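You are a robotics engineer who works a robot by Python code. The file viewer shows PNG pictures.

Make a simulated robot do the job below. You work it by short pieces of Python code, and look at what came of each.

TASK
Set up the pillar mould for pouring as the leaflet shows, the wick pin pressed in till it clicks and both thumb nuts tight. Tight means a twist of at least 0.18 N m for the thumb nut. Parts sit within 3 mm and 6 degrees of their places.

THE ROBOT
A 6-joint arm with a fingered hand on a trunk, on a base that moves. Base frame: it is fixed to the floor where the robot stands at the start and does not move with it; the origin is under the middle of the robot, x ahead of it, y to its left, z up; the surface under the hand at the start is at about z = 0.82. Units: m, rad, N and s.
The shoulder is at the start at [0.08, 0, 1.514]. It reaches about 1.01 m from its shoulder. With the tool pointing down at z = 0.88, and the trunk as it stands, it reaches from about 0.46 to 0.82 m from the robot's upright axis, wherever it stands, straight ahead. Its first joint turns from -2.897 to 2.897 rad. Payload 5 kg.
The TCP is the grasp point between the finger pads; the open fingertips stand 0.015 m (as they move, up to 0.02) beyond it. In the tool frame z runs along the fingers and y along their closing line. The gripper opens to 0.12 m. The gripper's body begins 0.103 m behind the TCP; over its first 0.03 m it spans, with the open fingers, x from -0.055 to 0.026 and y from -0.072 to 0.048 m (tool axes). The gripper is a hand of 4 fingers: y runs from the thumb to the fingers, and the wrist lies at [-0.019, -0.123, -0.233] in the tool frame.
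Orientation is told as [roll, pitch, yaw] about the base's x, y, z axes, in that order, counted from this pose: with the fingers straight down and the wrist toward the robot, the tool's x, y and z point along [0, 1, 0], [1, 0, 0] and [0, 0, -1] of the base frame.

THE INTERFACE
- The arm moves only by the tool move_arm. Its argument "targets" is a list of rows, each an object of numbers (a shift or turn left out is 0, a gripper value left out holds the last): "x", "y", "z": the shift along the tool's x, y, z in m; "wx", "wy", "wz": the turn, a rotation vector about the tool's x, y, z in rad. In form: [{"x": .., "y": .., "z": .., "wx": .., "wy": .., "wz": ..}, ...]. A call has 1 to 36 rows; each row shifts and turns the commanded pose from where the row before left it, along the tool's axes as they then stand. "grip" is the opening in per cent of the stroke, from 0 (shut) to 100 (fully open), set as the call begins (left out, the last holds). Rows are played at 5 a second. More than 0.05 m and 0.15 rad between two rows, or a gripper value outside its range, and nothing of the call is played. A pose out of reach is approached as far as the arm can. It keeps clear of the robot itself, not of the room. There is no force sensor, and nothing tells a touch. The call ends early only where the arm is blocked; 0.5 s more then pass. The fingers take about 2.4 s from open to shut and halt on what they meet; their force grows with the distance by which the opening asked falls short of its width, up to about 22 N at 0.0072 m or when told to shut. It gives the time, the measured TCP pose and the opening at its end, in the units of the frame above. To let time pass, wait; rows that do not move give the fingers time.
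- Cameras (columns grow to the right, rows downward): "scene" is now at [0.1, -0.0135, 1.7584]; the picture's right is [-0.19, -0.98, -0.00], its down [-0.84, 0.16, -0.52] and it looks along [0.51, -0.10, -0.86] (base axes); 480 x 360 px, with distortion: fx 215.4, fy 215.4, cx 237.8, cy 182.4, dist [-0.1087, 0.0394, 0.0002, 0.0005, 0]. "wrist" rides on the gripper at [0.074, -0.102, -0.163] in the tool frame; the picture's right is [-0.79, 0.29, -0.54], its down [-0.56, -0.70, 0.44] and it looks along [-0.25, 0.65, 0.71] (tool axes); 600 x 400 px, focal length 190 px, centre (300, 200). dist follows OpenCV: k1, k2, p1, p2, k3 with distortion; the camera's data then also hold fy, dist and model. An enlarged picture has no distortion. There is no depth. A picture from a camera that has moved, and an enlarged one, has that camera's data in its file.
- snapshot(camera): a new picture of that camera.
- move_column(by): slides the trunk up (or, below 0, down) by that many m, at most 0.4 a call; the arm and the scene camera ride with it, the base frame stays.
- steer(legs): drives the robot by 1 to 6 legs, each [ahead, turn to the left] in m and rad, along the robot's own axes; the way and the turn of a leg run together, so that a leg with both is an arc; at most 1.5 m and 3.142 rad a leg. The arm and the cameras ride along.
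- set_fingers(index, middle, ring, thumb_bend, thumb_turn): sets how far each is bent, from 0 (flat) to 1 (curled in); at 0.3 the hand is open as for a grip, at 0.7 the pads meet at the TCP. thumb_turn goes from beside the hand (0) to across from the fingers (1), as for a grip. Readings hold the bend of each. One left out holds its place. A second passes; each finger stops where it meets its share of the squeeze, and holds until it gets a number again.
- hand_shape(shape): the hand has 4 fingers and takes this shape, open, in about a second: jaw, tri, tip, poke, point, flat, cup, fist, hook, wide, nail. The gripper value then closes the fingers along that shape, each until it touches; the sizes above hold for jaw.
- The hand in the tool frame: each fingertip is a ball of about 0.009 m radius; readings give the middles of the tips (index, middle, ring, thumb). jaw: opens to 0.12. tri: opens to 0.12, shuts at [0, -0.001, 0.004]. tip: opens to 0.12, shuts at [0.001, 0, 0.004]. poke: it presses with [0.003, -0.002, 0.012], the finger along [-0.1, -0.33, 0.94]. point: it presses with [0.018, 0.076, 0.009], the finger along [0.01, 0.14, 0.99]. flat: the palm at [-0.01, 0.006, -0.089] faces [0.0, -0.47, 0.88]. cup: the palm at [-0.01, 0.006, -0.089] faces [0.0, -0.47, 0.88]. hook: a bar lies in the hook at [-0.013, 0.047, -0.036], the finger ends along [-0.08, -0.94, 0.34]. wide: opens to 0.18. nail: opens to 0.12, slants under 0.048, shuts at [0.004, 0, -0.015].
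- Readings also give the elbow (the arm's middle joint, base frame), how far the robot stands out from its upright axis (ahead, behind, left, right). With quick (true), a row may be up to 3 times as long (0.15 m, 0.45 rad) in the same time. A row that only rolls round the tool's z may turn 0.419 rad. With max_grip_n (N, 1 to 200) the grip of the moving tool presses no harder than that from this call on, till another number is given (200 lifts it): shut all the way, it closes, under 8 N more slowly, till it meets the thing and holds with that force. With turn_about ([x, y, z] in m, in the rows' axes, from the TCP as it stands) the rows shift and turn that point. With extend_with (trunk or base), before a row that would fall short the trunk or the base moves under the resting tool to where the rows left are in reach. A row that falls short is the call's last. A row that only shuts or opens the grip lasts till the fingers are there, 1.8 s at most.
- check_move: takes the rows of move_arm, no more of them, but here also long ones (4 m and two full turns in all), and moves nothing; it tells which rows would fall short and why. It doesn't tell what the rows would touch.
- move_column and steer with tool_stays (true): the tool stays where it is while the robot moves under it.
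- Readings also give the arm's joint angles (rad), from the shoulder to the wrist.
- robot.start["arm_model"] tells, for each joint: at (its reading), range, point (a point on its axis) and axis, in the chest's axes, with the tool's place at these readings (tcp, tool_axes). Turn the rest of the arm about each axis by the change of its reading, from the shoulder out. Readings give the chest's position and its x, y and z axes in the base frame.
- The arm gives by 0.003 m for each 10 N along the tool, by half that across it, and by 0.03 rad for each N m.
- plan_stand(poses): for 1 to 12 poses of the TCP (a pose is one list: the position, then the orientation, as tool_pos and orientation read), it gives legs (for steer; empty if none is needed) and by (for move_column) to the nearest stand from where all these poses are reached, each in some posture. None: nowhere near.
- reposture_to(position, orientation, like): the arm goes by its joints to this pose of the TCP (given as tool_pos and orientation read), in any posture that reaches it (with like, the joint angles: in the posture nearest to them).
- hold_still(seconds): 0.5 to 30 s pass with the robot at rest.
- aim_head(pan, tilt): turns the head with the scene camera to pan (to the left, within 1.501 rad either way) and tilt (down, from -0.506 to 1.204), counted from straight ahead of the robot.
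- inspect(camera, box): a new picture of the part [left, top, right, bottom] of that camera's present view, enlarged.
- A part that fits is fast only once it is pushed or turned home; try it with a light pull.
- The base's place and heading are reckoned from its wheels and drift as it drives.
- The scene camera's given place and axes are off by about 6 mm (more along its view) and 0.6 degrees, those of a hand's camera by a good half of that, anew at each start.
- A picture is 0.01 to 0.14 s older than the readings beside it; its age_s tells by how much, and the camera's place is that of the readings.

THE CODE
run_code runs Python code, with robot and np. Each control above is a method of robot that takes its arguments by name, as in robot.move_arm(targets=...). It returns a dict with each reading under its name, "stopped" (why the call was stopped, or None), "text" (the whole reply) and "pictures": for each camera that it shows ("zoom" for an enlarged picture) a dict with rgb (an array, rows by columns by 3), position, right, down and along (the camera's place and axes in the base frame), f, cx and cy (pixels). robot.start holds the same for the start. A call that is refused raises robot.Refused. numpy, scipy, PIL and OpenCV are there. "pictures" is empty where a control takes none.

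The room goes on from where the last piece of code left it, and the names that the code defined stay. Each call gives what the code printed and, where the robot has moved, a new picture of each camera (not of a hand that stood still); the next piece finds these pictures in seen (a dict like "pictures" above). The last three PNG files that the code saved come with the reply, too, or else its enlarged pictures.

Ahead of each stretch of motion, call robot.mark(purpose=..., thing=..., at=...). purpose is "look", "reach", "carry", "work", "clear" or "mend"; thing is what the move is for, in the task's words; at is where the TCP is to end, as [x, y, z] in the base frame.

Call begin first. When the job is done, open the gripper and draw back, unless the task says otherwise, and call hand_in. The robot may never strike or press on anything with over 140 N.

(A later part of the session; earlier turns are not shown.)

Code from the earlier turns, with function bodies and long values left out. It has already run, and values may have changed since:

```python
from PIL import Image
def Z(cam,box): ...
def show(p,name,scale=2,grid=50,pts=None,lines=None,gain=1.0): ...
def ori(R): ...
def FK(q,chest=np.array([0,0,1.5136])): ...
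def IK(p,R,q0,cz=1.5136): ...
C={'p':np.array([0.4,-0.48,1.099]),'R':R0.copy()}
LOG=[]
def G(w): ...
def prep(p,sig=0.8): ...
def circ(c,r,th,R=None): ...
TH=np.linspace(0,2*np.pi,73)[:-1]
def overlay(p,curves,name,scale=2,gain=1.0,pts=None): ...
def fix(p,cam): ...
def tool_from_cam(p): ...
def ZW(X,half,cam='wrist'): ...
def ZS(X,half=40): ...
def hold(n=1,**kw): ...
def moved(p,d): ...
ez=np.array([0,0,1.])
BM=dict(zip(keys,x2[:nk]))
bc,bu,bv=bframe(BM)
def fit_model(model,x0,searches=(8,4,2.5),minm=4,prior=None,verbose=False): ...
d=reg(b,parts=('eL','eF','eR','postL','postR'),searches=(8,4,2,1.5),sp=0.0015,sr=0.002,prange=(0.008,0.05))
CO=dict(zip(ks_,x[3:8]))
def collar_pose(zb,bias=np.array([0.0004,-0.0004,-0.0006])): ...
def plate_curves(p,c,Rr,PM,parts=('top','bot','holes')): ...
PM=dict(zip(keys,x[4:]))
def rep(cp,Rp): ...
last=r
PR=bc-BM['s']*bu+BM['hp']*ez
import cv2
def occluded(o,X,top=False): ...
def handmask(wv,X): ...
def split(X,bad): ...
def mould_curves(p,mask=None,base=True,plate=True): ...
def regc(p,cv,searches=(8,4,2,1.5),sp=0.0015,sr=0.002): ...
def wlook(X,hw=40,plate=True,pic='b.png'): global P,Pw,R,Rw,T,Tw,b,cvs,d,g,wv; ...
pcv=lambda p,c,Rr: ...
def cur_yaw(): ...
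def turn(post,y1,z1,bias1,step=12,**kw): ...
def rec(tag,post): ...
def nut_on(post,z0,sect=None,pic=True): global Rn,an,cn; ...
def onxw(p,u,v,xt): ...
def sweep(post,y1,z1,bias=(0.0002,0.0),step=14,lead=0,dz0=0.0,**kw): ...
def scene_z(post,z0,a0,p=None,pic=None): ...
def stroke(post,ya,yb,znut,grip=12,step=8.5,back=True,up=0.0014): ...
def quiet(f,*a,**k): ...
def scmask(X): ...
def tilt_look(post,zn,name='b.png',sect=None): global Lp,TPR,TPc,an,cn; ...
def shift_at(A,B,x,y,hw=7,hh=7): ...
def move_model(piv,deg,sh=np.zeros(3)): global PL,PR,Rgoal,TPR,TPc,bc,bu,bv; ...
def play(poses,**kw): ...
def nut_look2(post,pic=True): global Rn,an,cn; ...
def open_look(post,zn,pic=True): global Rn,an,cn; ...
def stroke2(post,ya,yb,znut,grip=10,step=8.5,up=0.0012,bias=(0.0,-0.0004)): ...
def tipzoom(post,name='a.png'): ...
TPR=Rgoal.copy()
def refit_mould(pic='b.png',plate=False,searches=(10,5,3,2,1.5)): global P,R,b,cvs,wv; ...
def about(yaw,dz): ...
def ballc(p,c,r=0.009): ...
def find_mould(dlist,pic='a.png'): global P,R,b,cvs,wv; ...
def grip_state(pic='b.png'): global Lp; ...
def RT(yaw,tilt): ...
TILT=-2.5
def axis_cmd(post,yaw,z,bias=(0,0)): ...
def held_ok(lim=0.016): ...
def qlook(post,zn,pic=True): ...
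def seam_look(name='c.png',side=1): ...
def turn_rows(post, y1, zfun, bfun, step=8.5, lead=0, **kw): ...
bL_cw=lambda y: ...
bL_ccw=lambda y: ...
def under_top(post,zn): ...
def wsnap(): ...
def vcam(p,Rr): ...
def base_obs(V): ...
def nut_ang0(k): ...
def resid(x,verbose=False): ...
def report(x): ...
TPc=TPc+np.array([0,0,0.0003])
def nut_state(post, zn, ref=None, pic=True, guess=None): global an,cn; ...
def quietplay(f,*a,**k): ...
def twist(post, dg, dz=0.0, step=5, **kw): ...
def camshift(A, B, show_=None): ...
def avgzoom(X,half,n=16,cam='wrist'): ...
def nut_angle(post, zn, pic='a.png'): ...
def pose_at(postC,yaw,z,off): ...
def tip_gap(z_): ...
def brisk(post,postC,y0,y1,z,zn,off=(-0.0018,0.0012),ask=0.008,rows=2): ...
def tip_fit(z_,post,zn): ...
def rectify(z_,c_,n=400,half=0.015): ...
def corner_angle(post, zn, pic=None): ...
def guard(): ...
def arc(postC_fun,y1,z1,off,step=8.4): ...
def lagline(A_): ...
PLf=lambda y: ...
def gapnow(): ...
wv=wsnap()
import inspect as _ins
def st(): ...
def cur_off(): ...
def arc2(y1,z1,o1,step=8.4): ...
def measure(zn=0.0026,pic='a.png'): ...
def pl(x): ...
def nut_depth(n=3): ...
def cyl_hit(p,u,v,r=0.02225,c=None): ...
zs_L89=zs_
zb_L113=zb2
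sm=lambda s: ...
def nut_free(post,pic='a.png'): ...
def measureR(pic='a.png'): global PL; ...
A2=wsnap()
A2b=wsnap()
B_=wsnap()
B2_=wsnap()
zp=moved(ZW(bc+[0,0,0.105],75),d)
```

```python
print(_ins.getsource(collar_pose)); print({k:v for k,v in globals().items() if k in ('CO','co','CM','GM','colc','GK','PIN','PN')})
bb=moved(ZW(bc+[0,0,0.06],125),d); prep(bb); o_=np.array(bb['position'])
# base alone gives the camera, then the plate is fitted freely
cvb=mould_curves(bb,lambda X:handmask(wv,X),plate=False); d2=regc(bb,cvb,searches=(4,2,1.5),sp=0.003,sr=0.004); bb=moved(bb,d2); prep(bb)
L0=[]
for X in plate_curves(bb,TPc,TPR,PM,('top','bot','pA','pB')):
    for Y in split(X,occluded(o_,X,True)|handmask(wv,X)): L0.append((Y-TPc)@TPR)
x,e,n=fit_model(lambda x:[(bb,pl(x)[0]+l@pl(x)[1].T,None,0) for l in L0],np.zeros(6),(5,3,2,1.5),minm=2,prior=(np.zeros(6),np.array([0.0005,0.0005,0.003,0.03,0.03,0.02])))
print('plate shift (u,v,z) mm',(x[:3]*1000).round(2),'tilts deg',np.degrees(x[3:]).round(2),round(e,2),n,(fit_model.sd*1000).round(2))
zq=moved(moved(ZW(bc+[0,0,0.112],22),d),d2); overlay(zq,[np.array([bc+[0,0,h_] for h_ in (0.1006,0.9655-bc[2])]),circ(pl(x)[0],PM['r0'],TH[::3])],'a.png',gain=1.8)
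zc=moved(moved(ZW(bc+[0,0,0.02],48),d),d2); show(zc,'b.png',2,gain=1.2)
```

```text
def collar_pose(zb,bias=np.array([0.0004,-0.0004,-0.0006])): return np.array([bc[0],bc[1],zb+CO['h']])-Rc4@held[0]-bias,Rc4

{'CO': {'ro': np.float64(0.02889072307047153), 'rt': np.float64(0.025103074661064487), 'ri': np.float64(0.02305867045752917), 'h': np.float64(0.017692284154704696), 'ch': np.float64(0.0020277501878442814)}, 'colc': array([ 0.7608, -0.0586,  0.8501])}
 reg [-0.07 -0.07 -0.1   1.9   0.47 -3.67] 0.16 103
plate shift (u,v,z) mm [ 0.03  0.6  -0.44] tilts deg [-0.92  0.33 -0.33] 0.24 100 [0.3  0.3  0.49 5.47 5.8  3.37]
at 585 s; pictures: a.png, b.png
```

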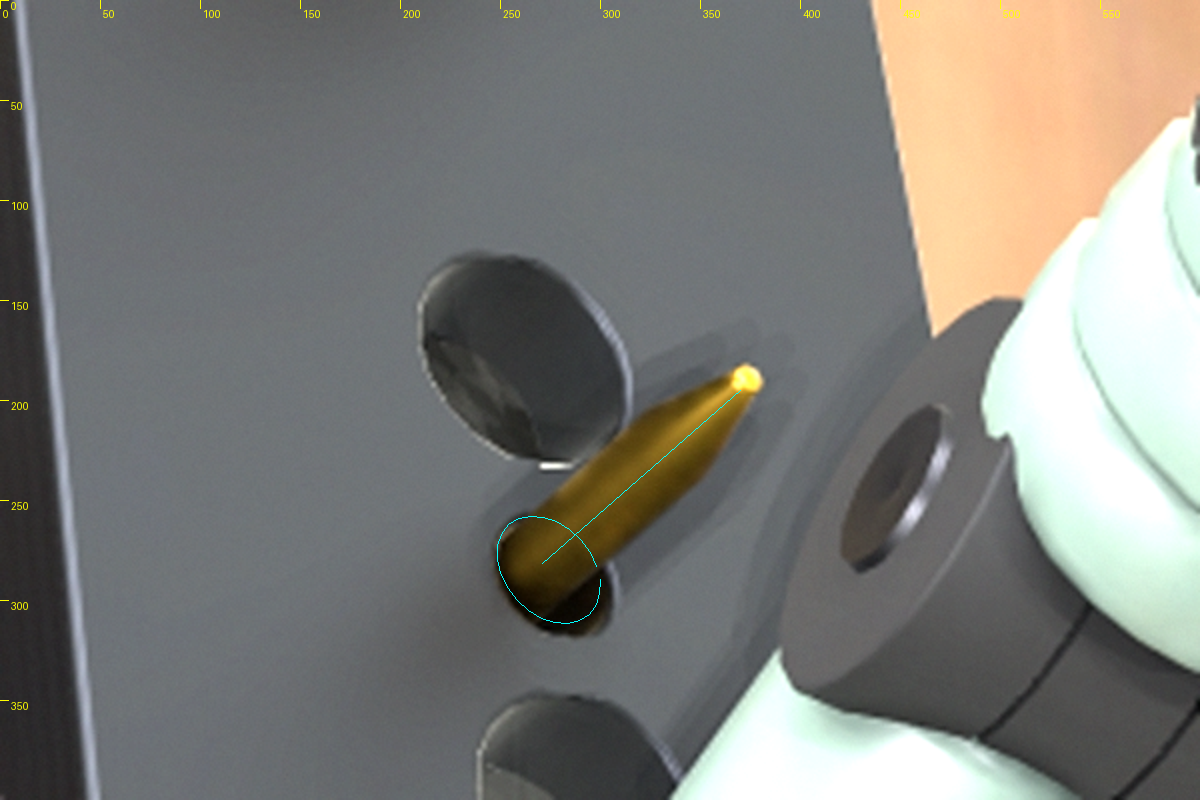

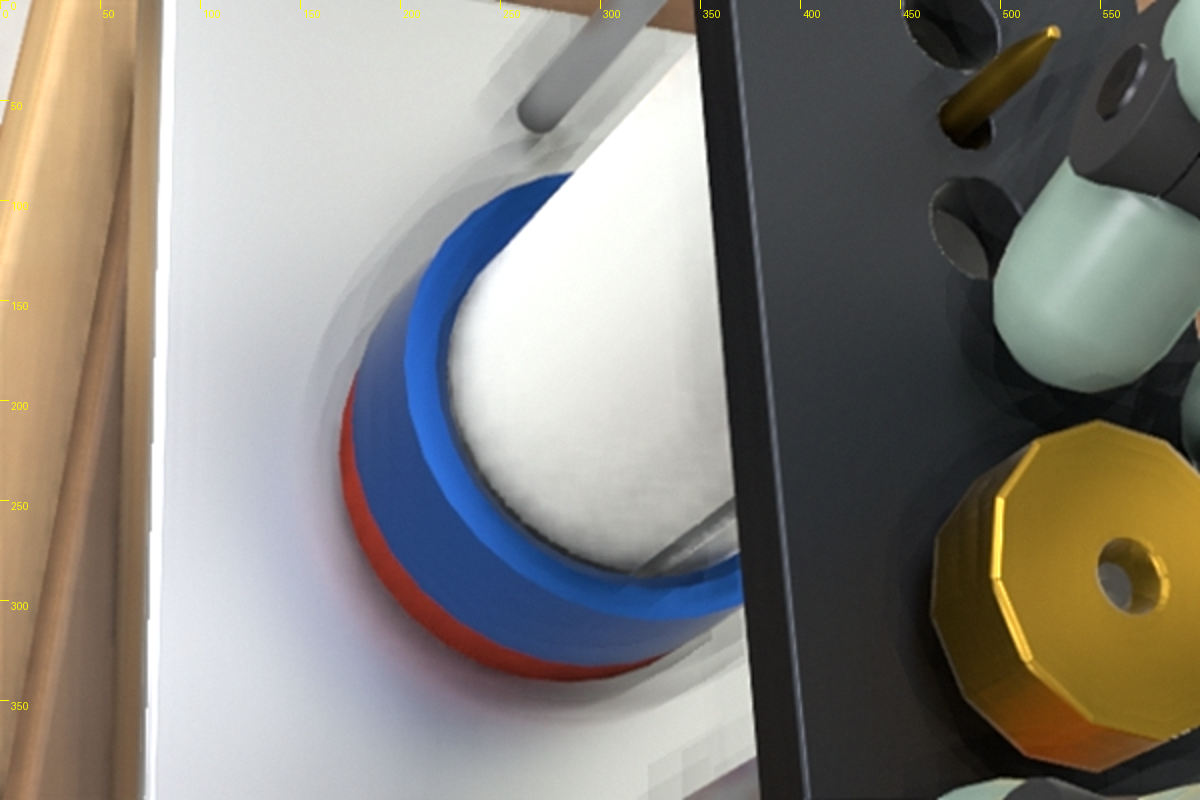

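```python
p0=C['p'].copy(); R1=C['R'].copy()
steps=[(0,0,0.014),(0,0,0.044),(0.001,-0.004,0.078),(0.004,-0.014,0.108),(0.008,-0.026,0.128),(0.010,-0.032,0.136)]
poses=[(p0+np.array(s_),R1) for s_ in steps]
q=np.array(last['joint angles'])
for p_,R_ in poses:
    q,e=IK(p_,R_,q,1.549); assert e<5e-4,(e,q)
print(q.round(2))
robot.mark(purpose='clear',thing='pillar mould',at=poses[-1][0].tolist())
quietplay(play,poses,grip=100)
print(last['t'],last['tool_pos'],last['width'])
bf=ZW(bc+[0,0,0.06],80); show(bf,'a.png',2,gain=1.3)
show(ZS(bc+[0,0,0.07],40),'b.png',2,gain=1.2)
```

```text
Traceback (most recent call last):
  File "code268", line 6, in <module>
    q,e=IK(p_,R_,q,1.549); assert e<5e-4,(e,q)
                                  ^^^^^^
AssertionError: (np.float64(0.0020072195704970643), array([ 0.8408,  0.4233,  0.    ,  1.6519,  0.7783, -2.0071, -1.2985]))
at 585 s; pictures: none, as the robot has not moved
```

```python
y0=cur_yaw()
steps=[(0,0,0.014,0),(0,0,0.044,-3),(0.001,0.002,0.076,-9),(0.003,0.006,0.104,-16),(0.005,0.010,0.122,-22),(0.006,0.012,0.129,-25)]
poses=[(p0+np.array(s_[:3]),RT(y0+s_[3],TILT)) for s_ in steps]
q=np.array(last['joint angles'])
for p_,R_ in poses:
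    q,e=IK(p_,R_,q,1.549); assert e<5e-4,(e,q)
print(q.round(2))
robot.mark(purpose='clear',thing='pillar mould',at=poses[-1][0].tolist())
quietplay(play,poses,grip=100)
print(last['t'],last['tool_pos'],last['width'])
bf=ZW(bc+[0,0,0.06],80); show(bf,'a.png',2,gain=1.3)
show(ZS(bc+[0,0,0.07],40),'b.png',2,gain=1.2)
```

```text
[ 0.78  0.21  0.    1.96  0.65 -1.8  -0.9 ]
586.9 [0.4968, -0.2269, 1.0937] 0.1196
at 587 s; pictures: scene, wrist, a.png, b.png
```

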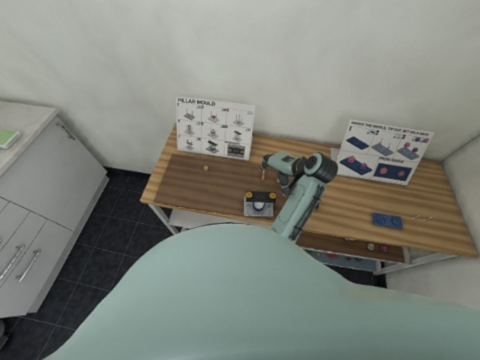

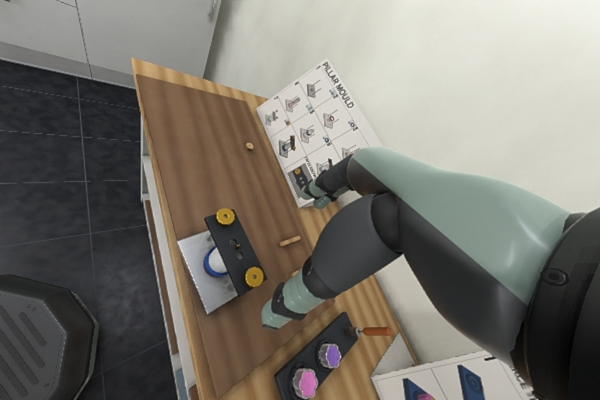

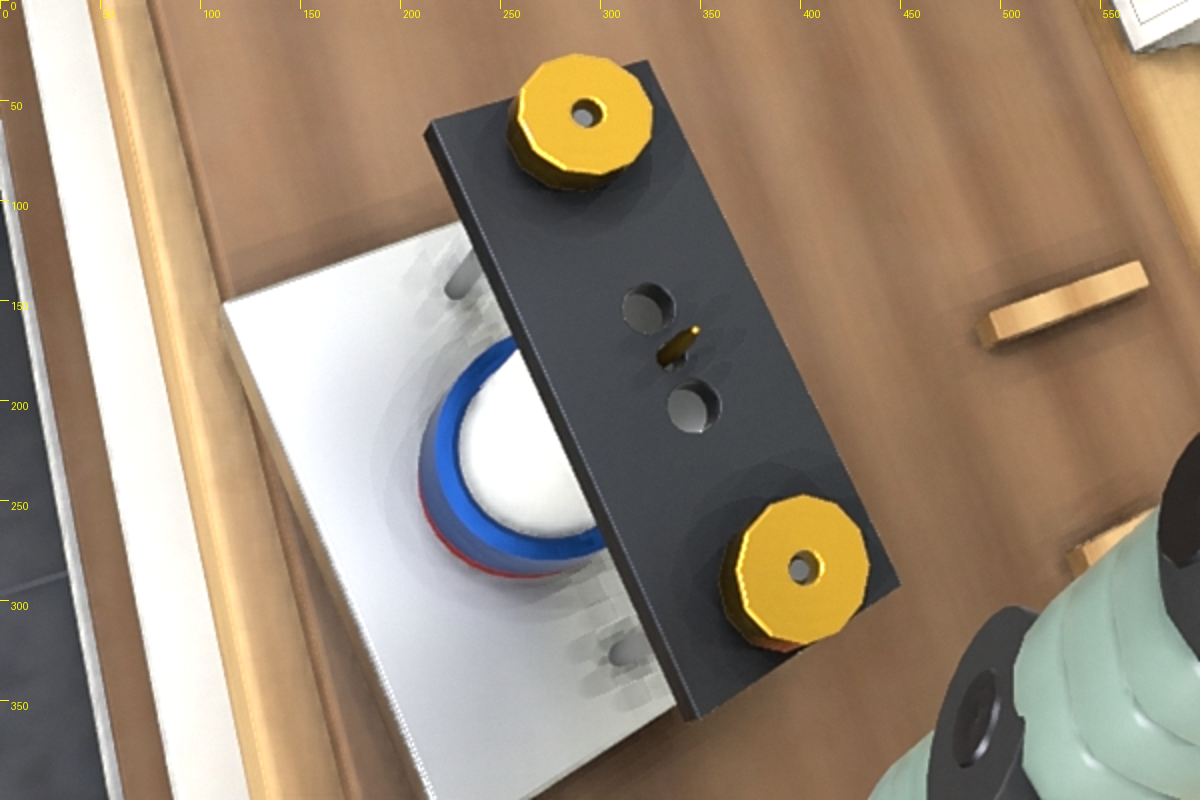

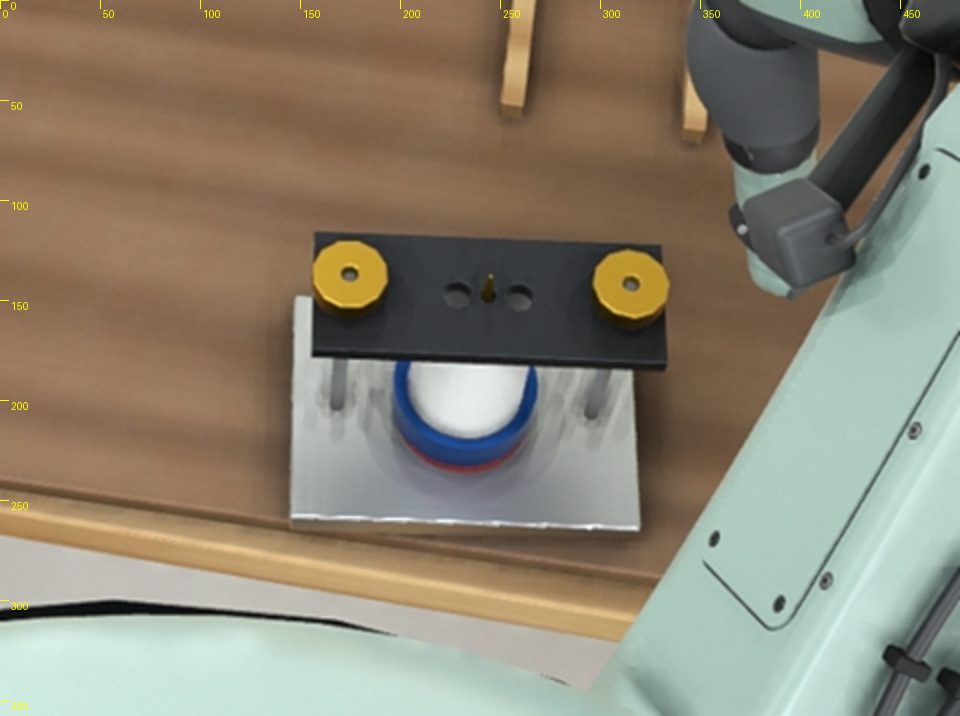

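```python
s0=robot.start['pictures']['scene']; s1=robot.snapshot(camera='scene')['pictures']['scene']
show(Z('scene',[170,92,260,165]),'a.png',2.5,grid=0)
# the start picture and the present one, laid onto the table top
def top_view(p,z=0.83):
    xs=np.linspace(0.95,0.38,380); ys=np.linspace(0.35,-1.15,1000); X=np.stack(np.broadcast_arrays(xs[:,None],ys[None,:],z),-1).reshape(-1,3)
    Xc=(X-np.array(p['position']))@np.array([p['right'],p['down'],p['along']]).T; x,y=Xc[:,0]/Xc[:,2],Xc[:,1]/Xc[:,2]; r2=x*x+y*y; s=1-0.1087*r2+0.0394*r2*r2
    return cv2.remap(np.asarray(p['rgb']),(p['cx']+p['f']*x*s).reshape(380,1000).astype(np.float32),(p['cy']+p['f']*y*s).reshape(380,1000).astype(np.float32),cv2.INTER_CUBIC)
Image.fromarray(np.vstack([top_view(s0),top_view(s1)])).save('b.png')
wv=fix(robot.snapshot(camera='wrist')['pictures']['wrist'],'wrist'); P,R=tool_from_cam(wv)
bb=ZW(bc+[0,0,0.05],95); cvb=mould_curves(bb,lambda X:np.zeros(len(X),bool),plate=False); d2=regc(bb,cvb,sp=0.003,sr=0.004); bb=moved(bb,d2); prep(bb)
a_=np.arctan2(*(np.array(bb['position'])-bc)[[1,0]]); near=a_+np.radians(np.linspace(-75,75,40))
out=[]
for nm,r_,h_ in (('collar top',CO['ro'],0.0260),):
    x,e,n=fit_model(lambda x:[(bb,circ(bc+x[0]*bu+x[1]*bv+x[2]*ez,r_,near),None,0)],[0,0,h_],(5,3,2),minm=2,prior=(np.array([0,0,h_]),np.array([0.002,0.002,0.002])))
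    print(nm,(x*1000).round(2),round(e,2),n); out.append(circ(bc+x[0]*bu+x[1]*bv+x[2]*ez,r_,near))
overlay(bb,cvb+out,'c.png',gain=1.2)
print('base moved since start (mm)',((bc[:2]-np.array([0.5146,-0.1970]))*1000).round(1),'turned',round(np.degrees(BM['yaw'])-72.33,1))
```

```text
reg [-0.94  0.63  0.52 -0.12  1.42  1.17] 0.16 58
collar top [ 1.8   0.31 24.01] 0.14 39
base moved since start (mm) [-10.7   7.3] turned 5.1
at 587 s; pictures: a.png, b.png, c.png
```

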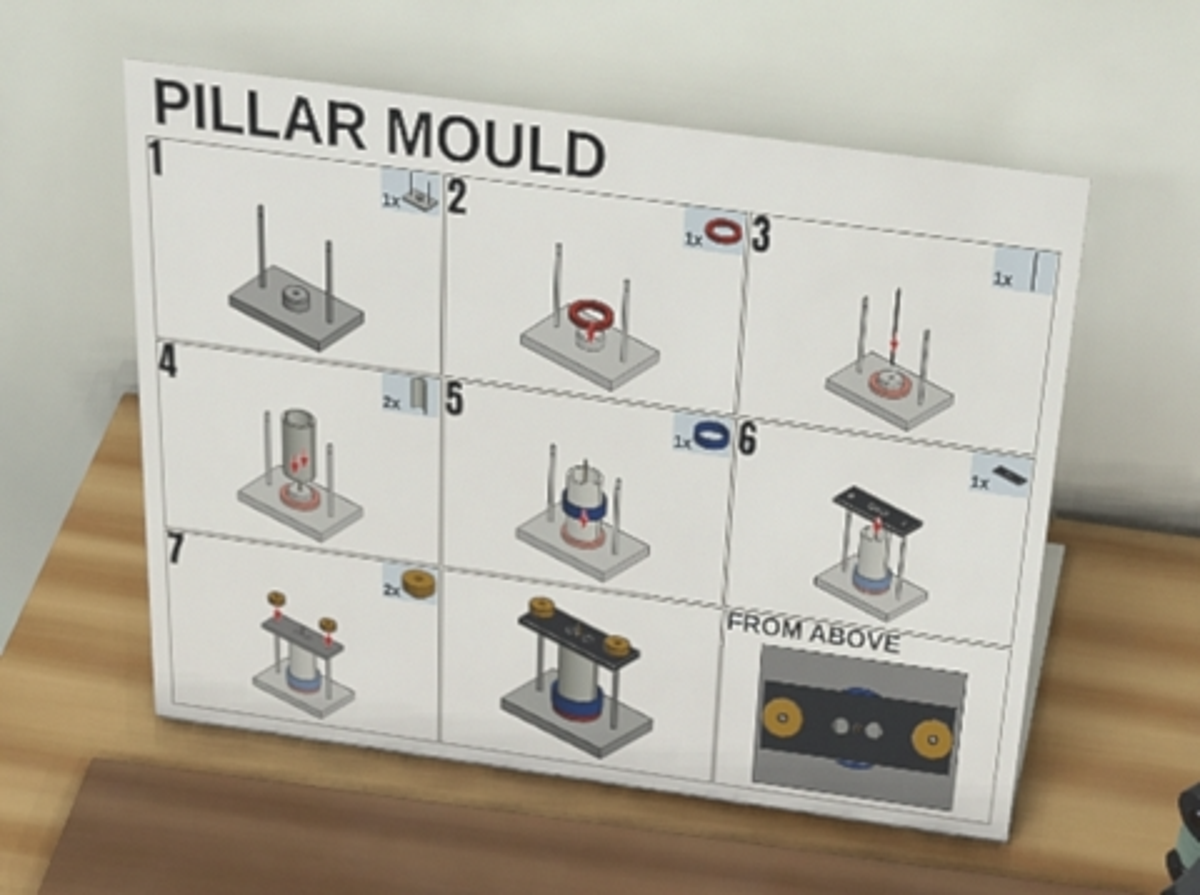

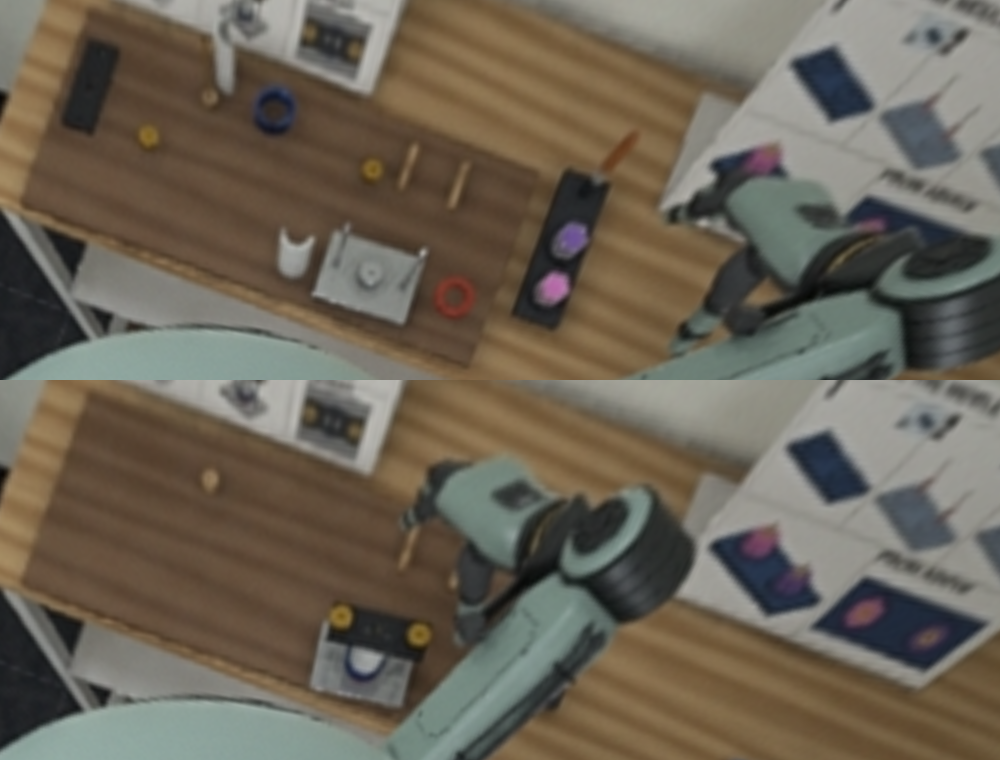

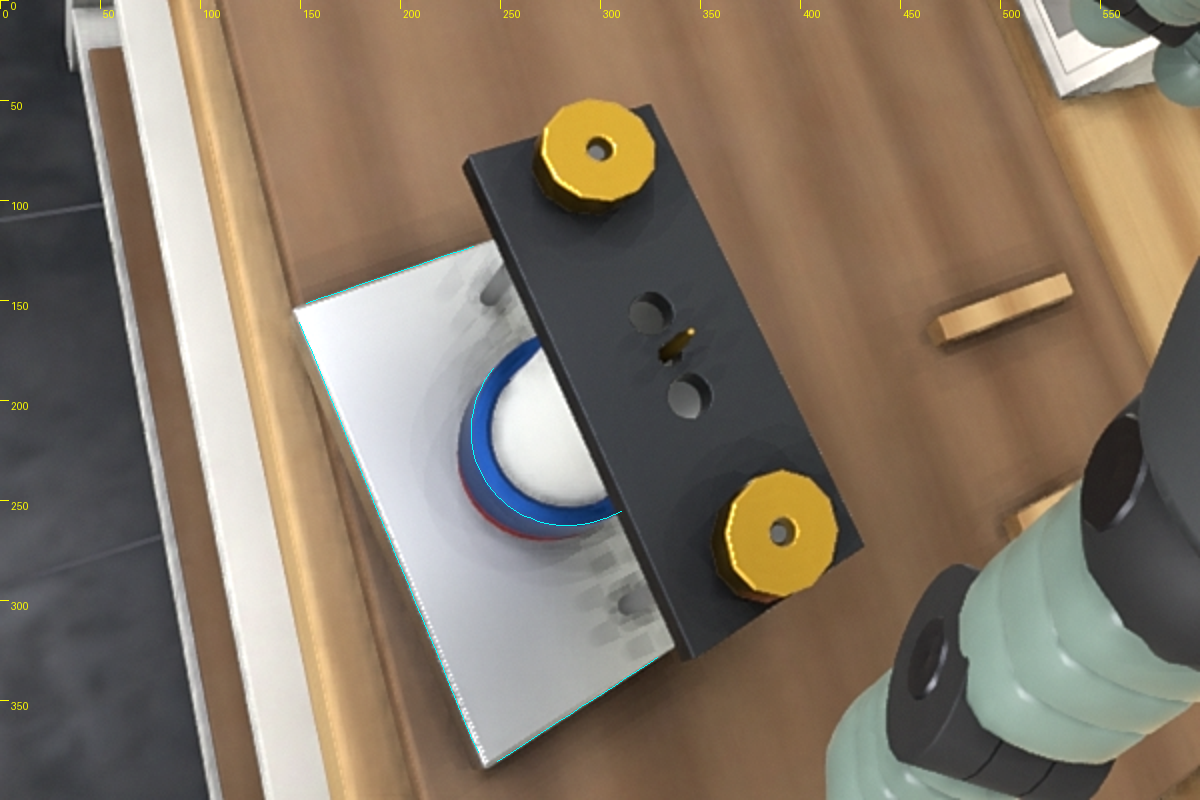

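```python
views=[(bb,(-70,45)),(zc,(-80,45)),(zb_L113,(-80,30)),(zs_L89,(-40,15))]
for p_,_ in views: prep(p_)
def arcs(p_,rng,c_,r_):
    a_=np.arctan2(*(np.array(p_['position'])-bc)[[1,0]]); X=circ(c_,r_,a_+np.radians(np.linspace(*rng,36))); return X
keep=[]
for p_,rng in views:
    X=arcs(p_,rng,bc+0.026*ez,CO['ro']); keep.append(~occluded(np.array(p_['position']),X,True))
def mdl(x): return [(p_,arcs(p_,rng,bc+x[0]*bu+x[1]*bv+x[2]*ez,CO['ro'])[k],None,0) for (p_,rng),k in zip(views,keep) if k.sum()>4]
x,e,n=fit_model(mdl,[0.001,0,0.0255],(6,4,2.5,2),minm=2); print('collar top',(x*1000).round(2),round(e,2),n,(fit_model.sd*1000).round(2))
xc=x
def mdg(x): return [(p_,arcs(p_,(-45,25),bc+x[0]*bu+x[1]*bv,x[2]),None,0) for p_,_ in views[:3]]
xg,e,n=fit_model(mdg,[0,0,0.0285],(4,2.5,2),minm=2); print('gasket foot',(xg*1000).round(2),round(e,2),n)
overlay(zc,[mdl(xc)[1][1],mdg(xg)[1][1]],'a.png',gain=1.2); overlay(zb_L113,[mdl(xc)[2][1],mdg(xg)[2][1]],'b.png',gain=1.4)
```

```text
collar top [ 1.61 -0.31 26.2 ] 0.4 140 [0.03 0.03 0.03]
gasket foot [ 0.75 -0.11 27.5 ] 0.17 108
at 587 s; pictures: a.png, b.png
```

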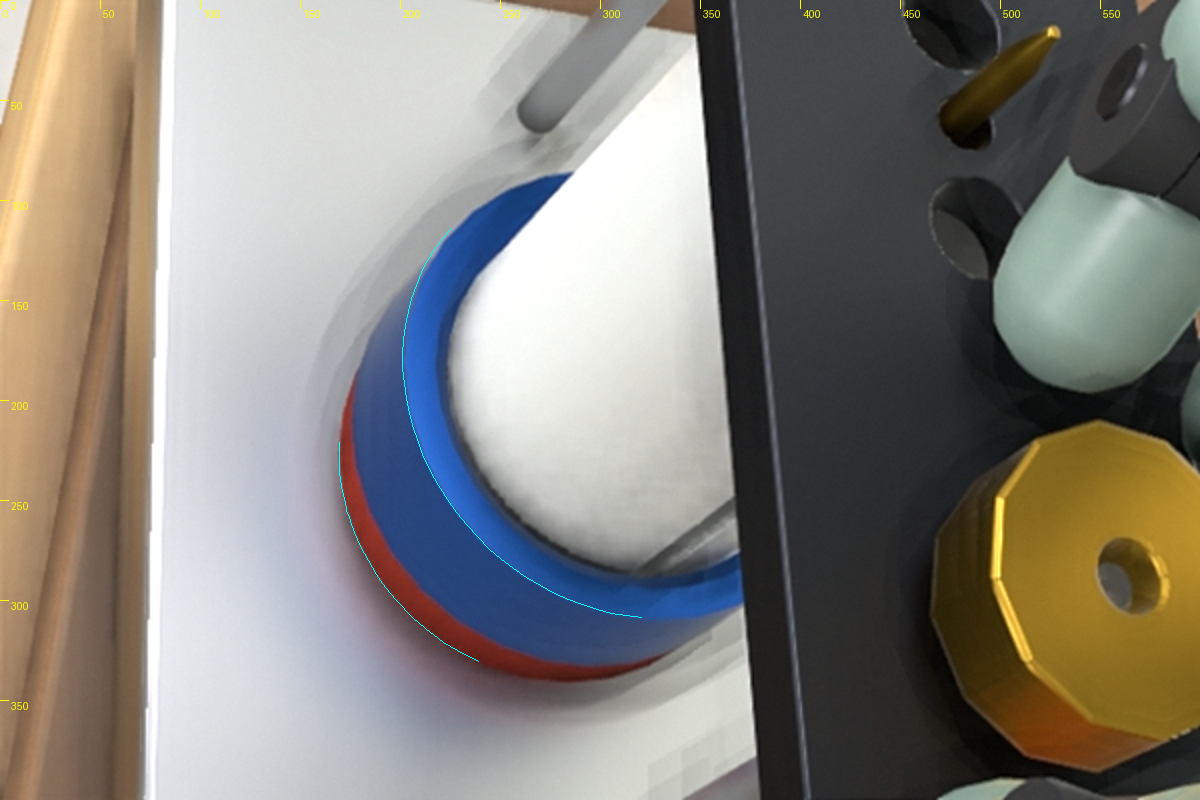

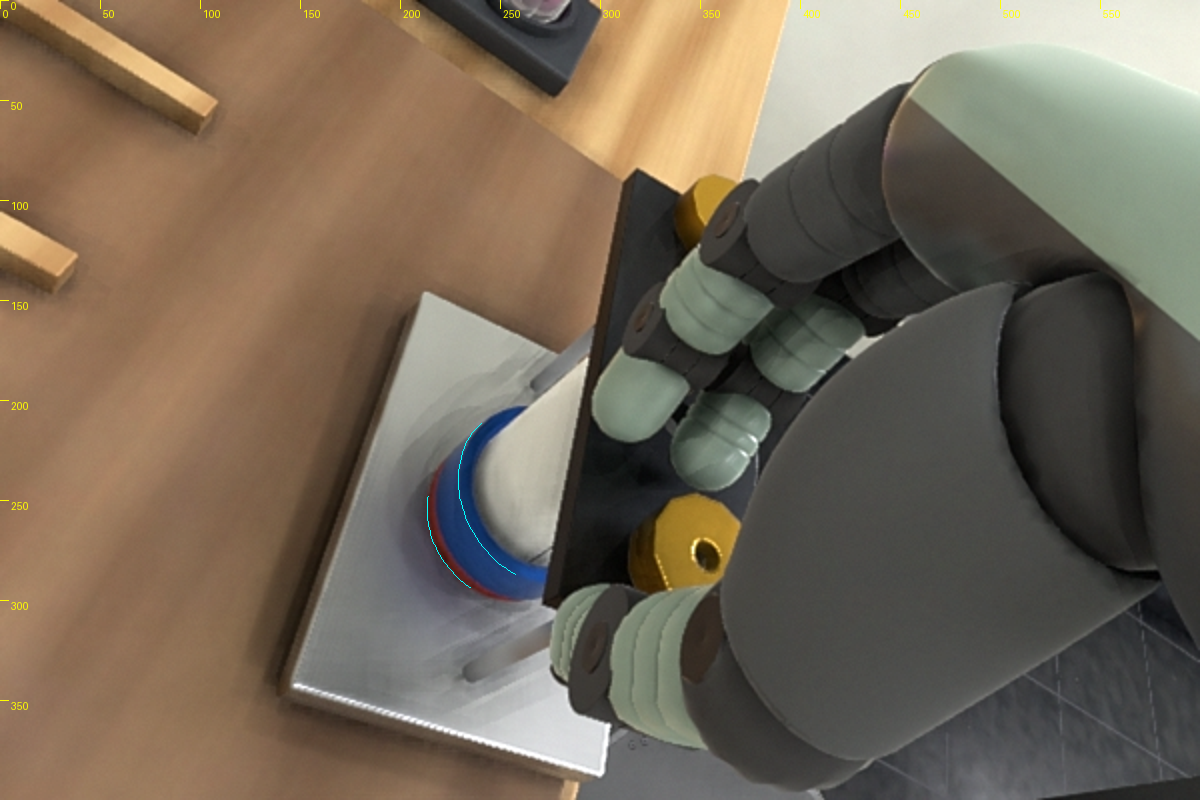

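Request:
hand_in()

```text
Handed in.
```

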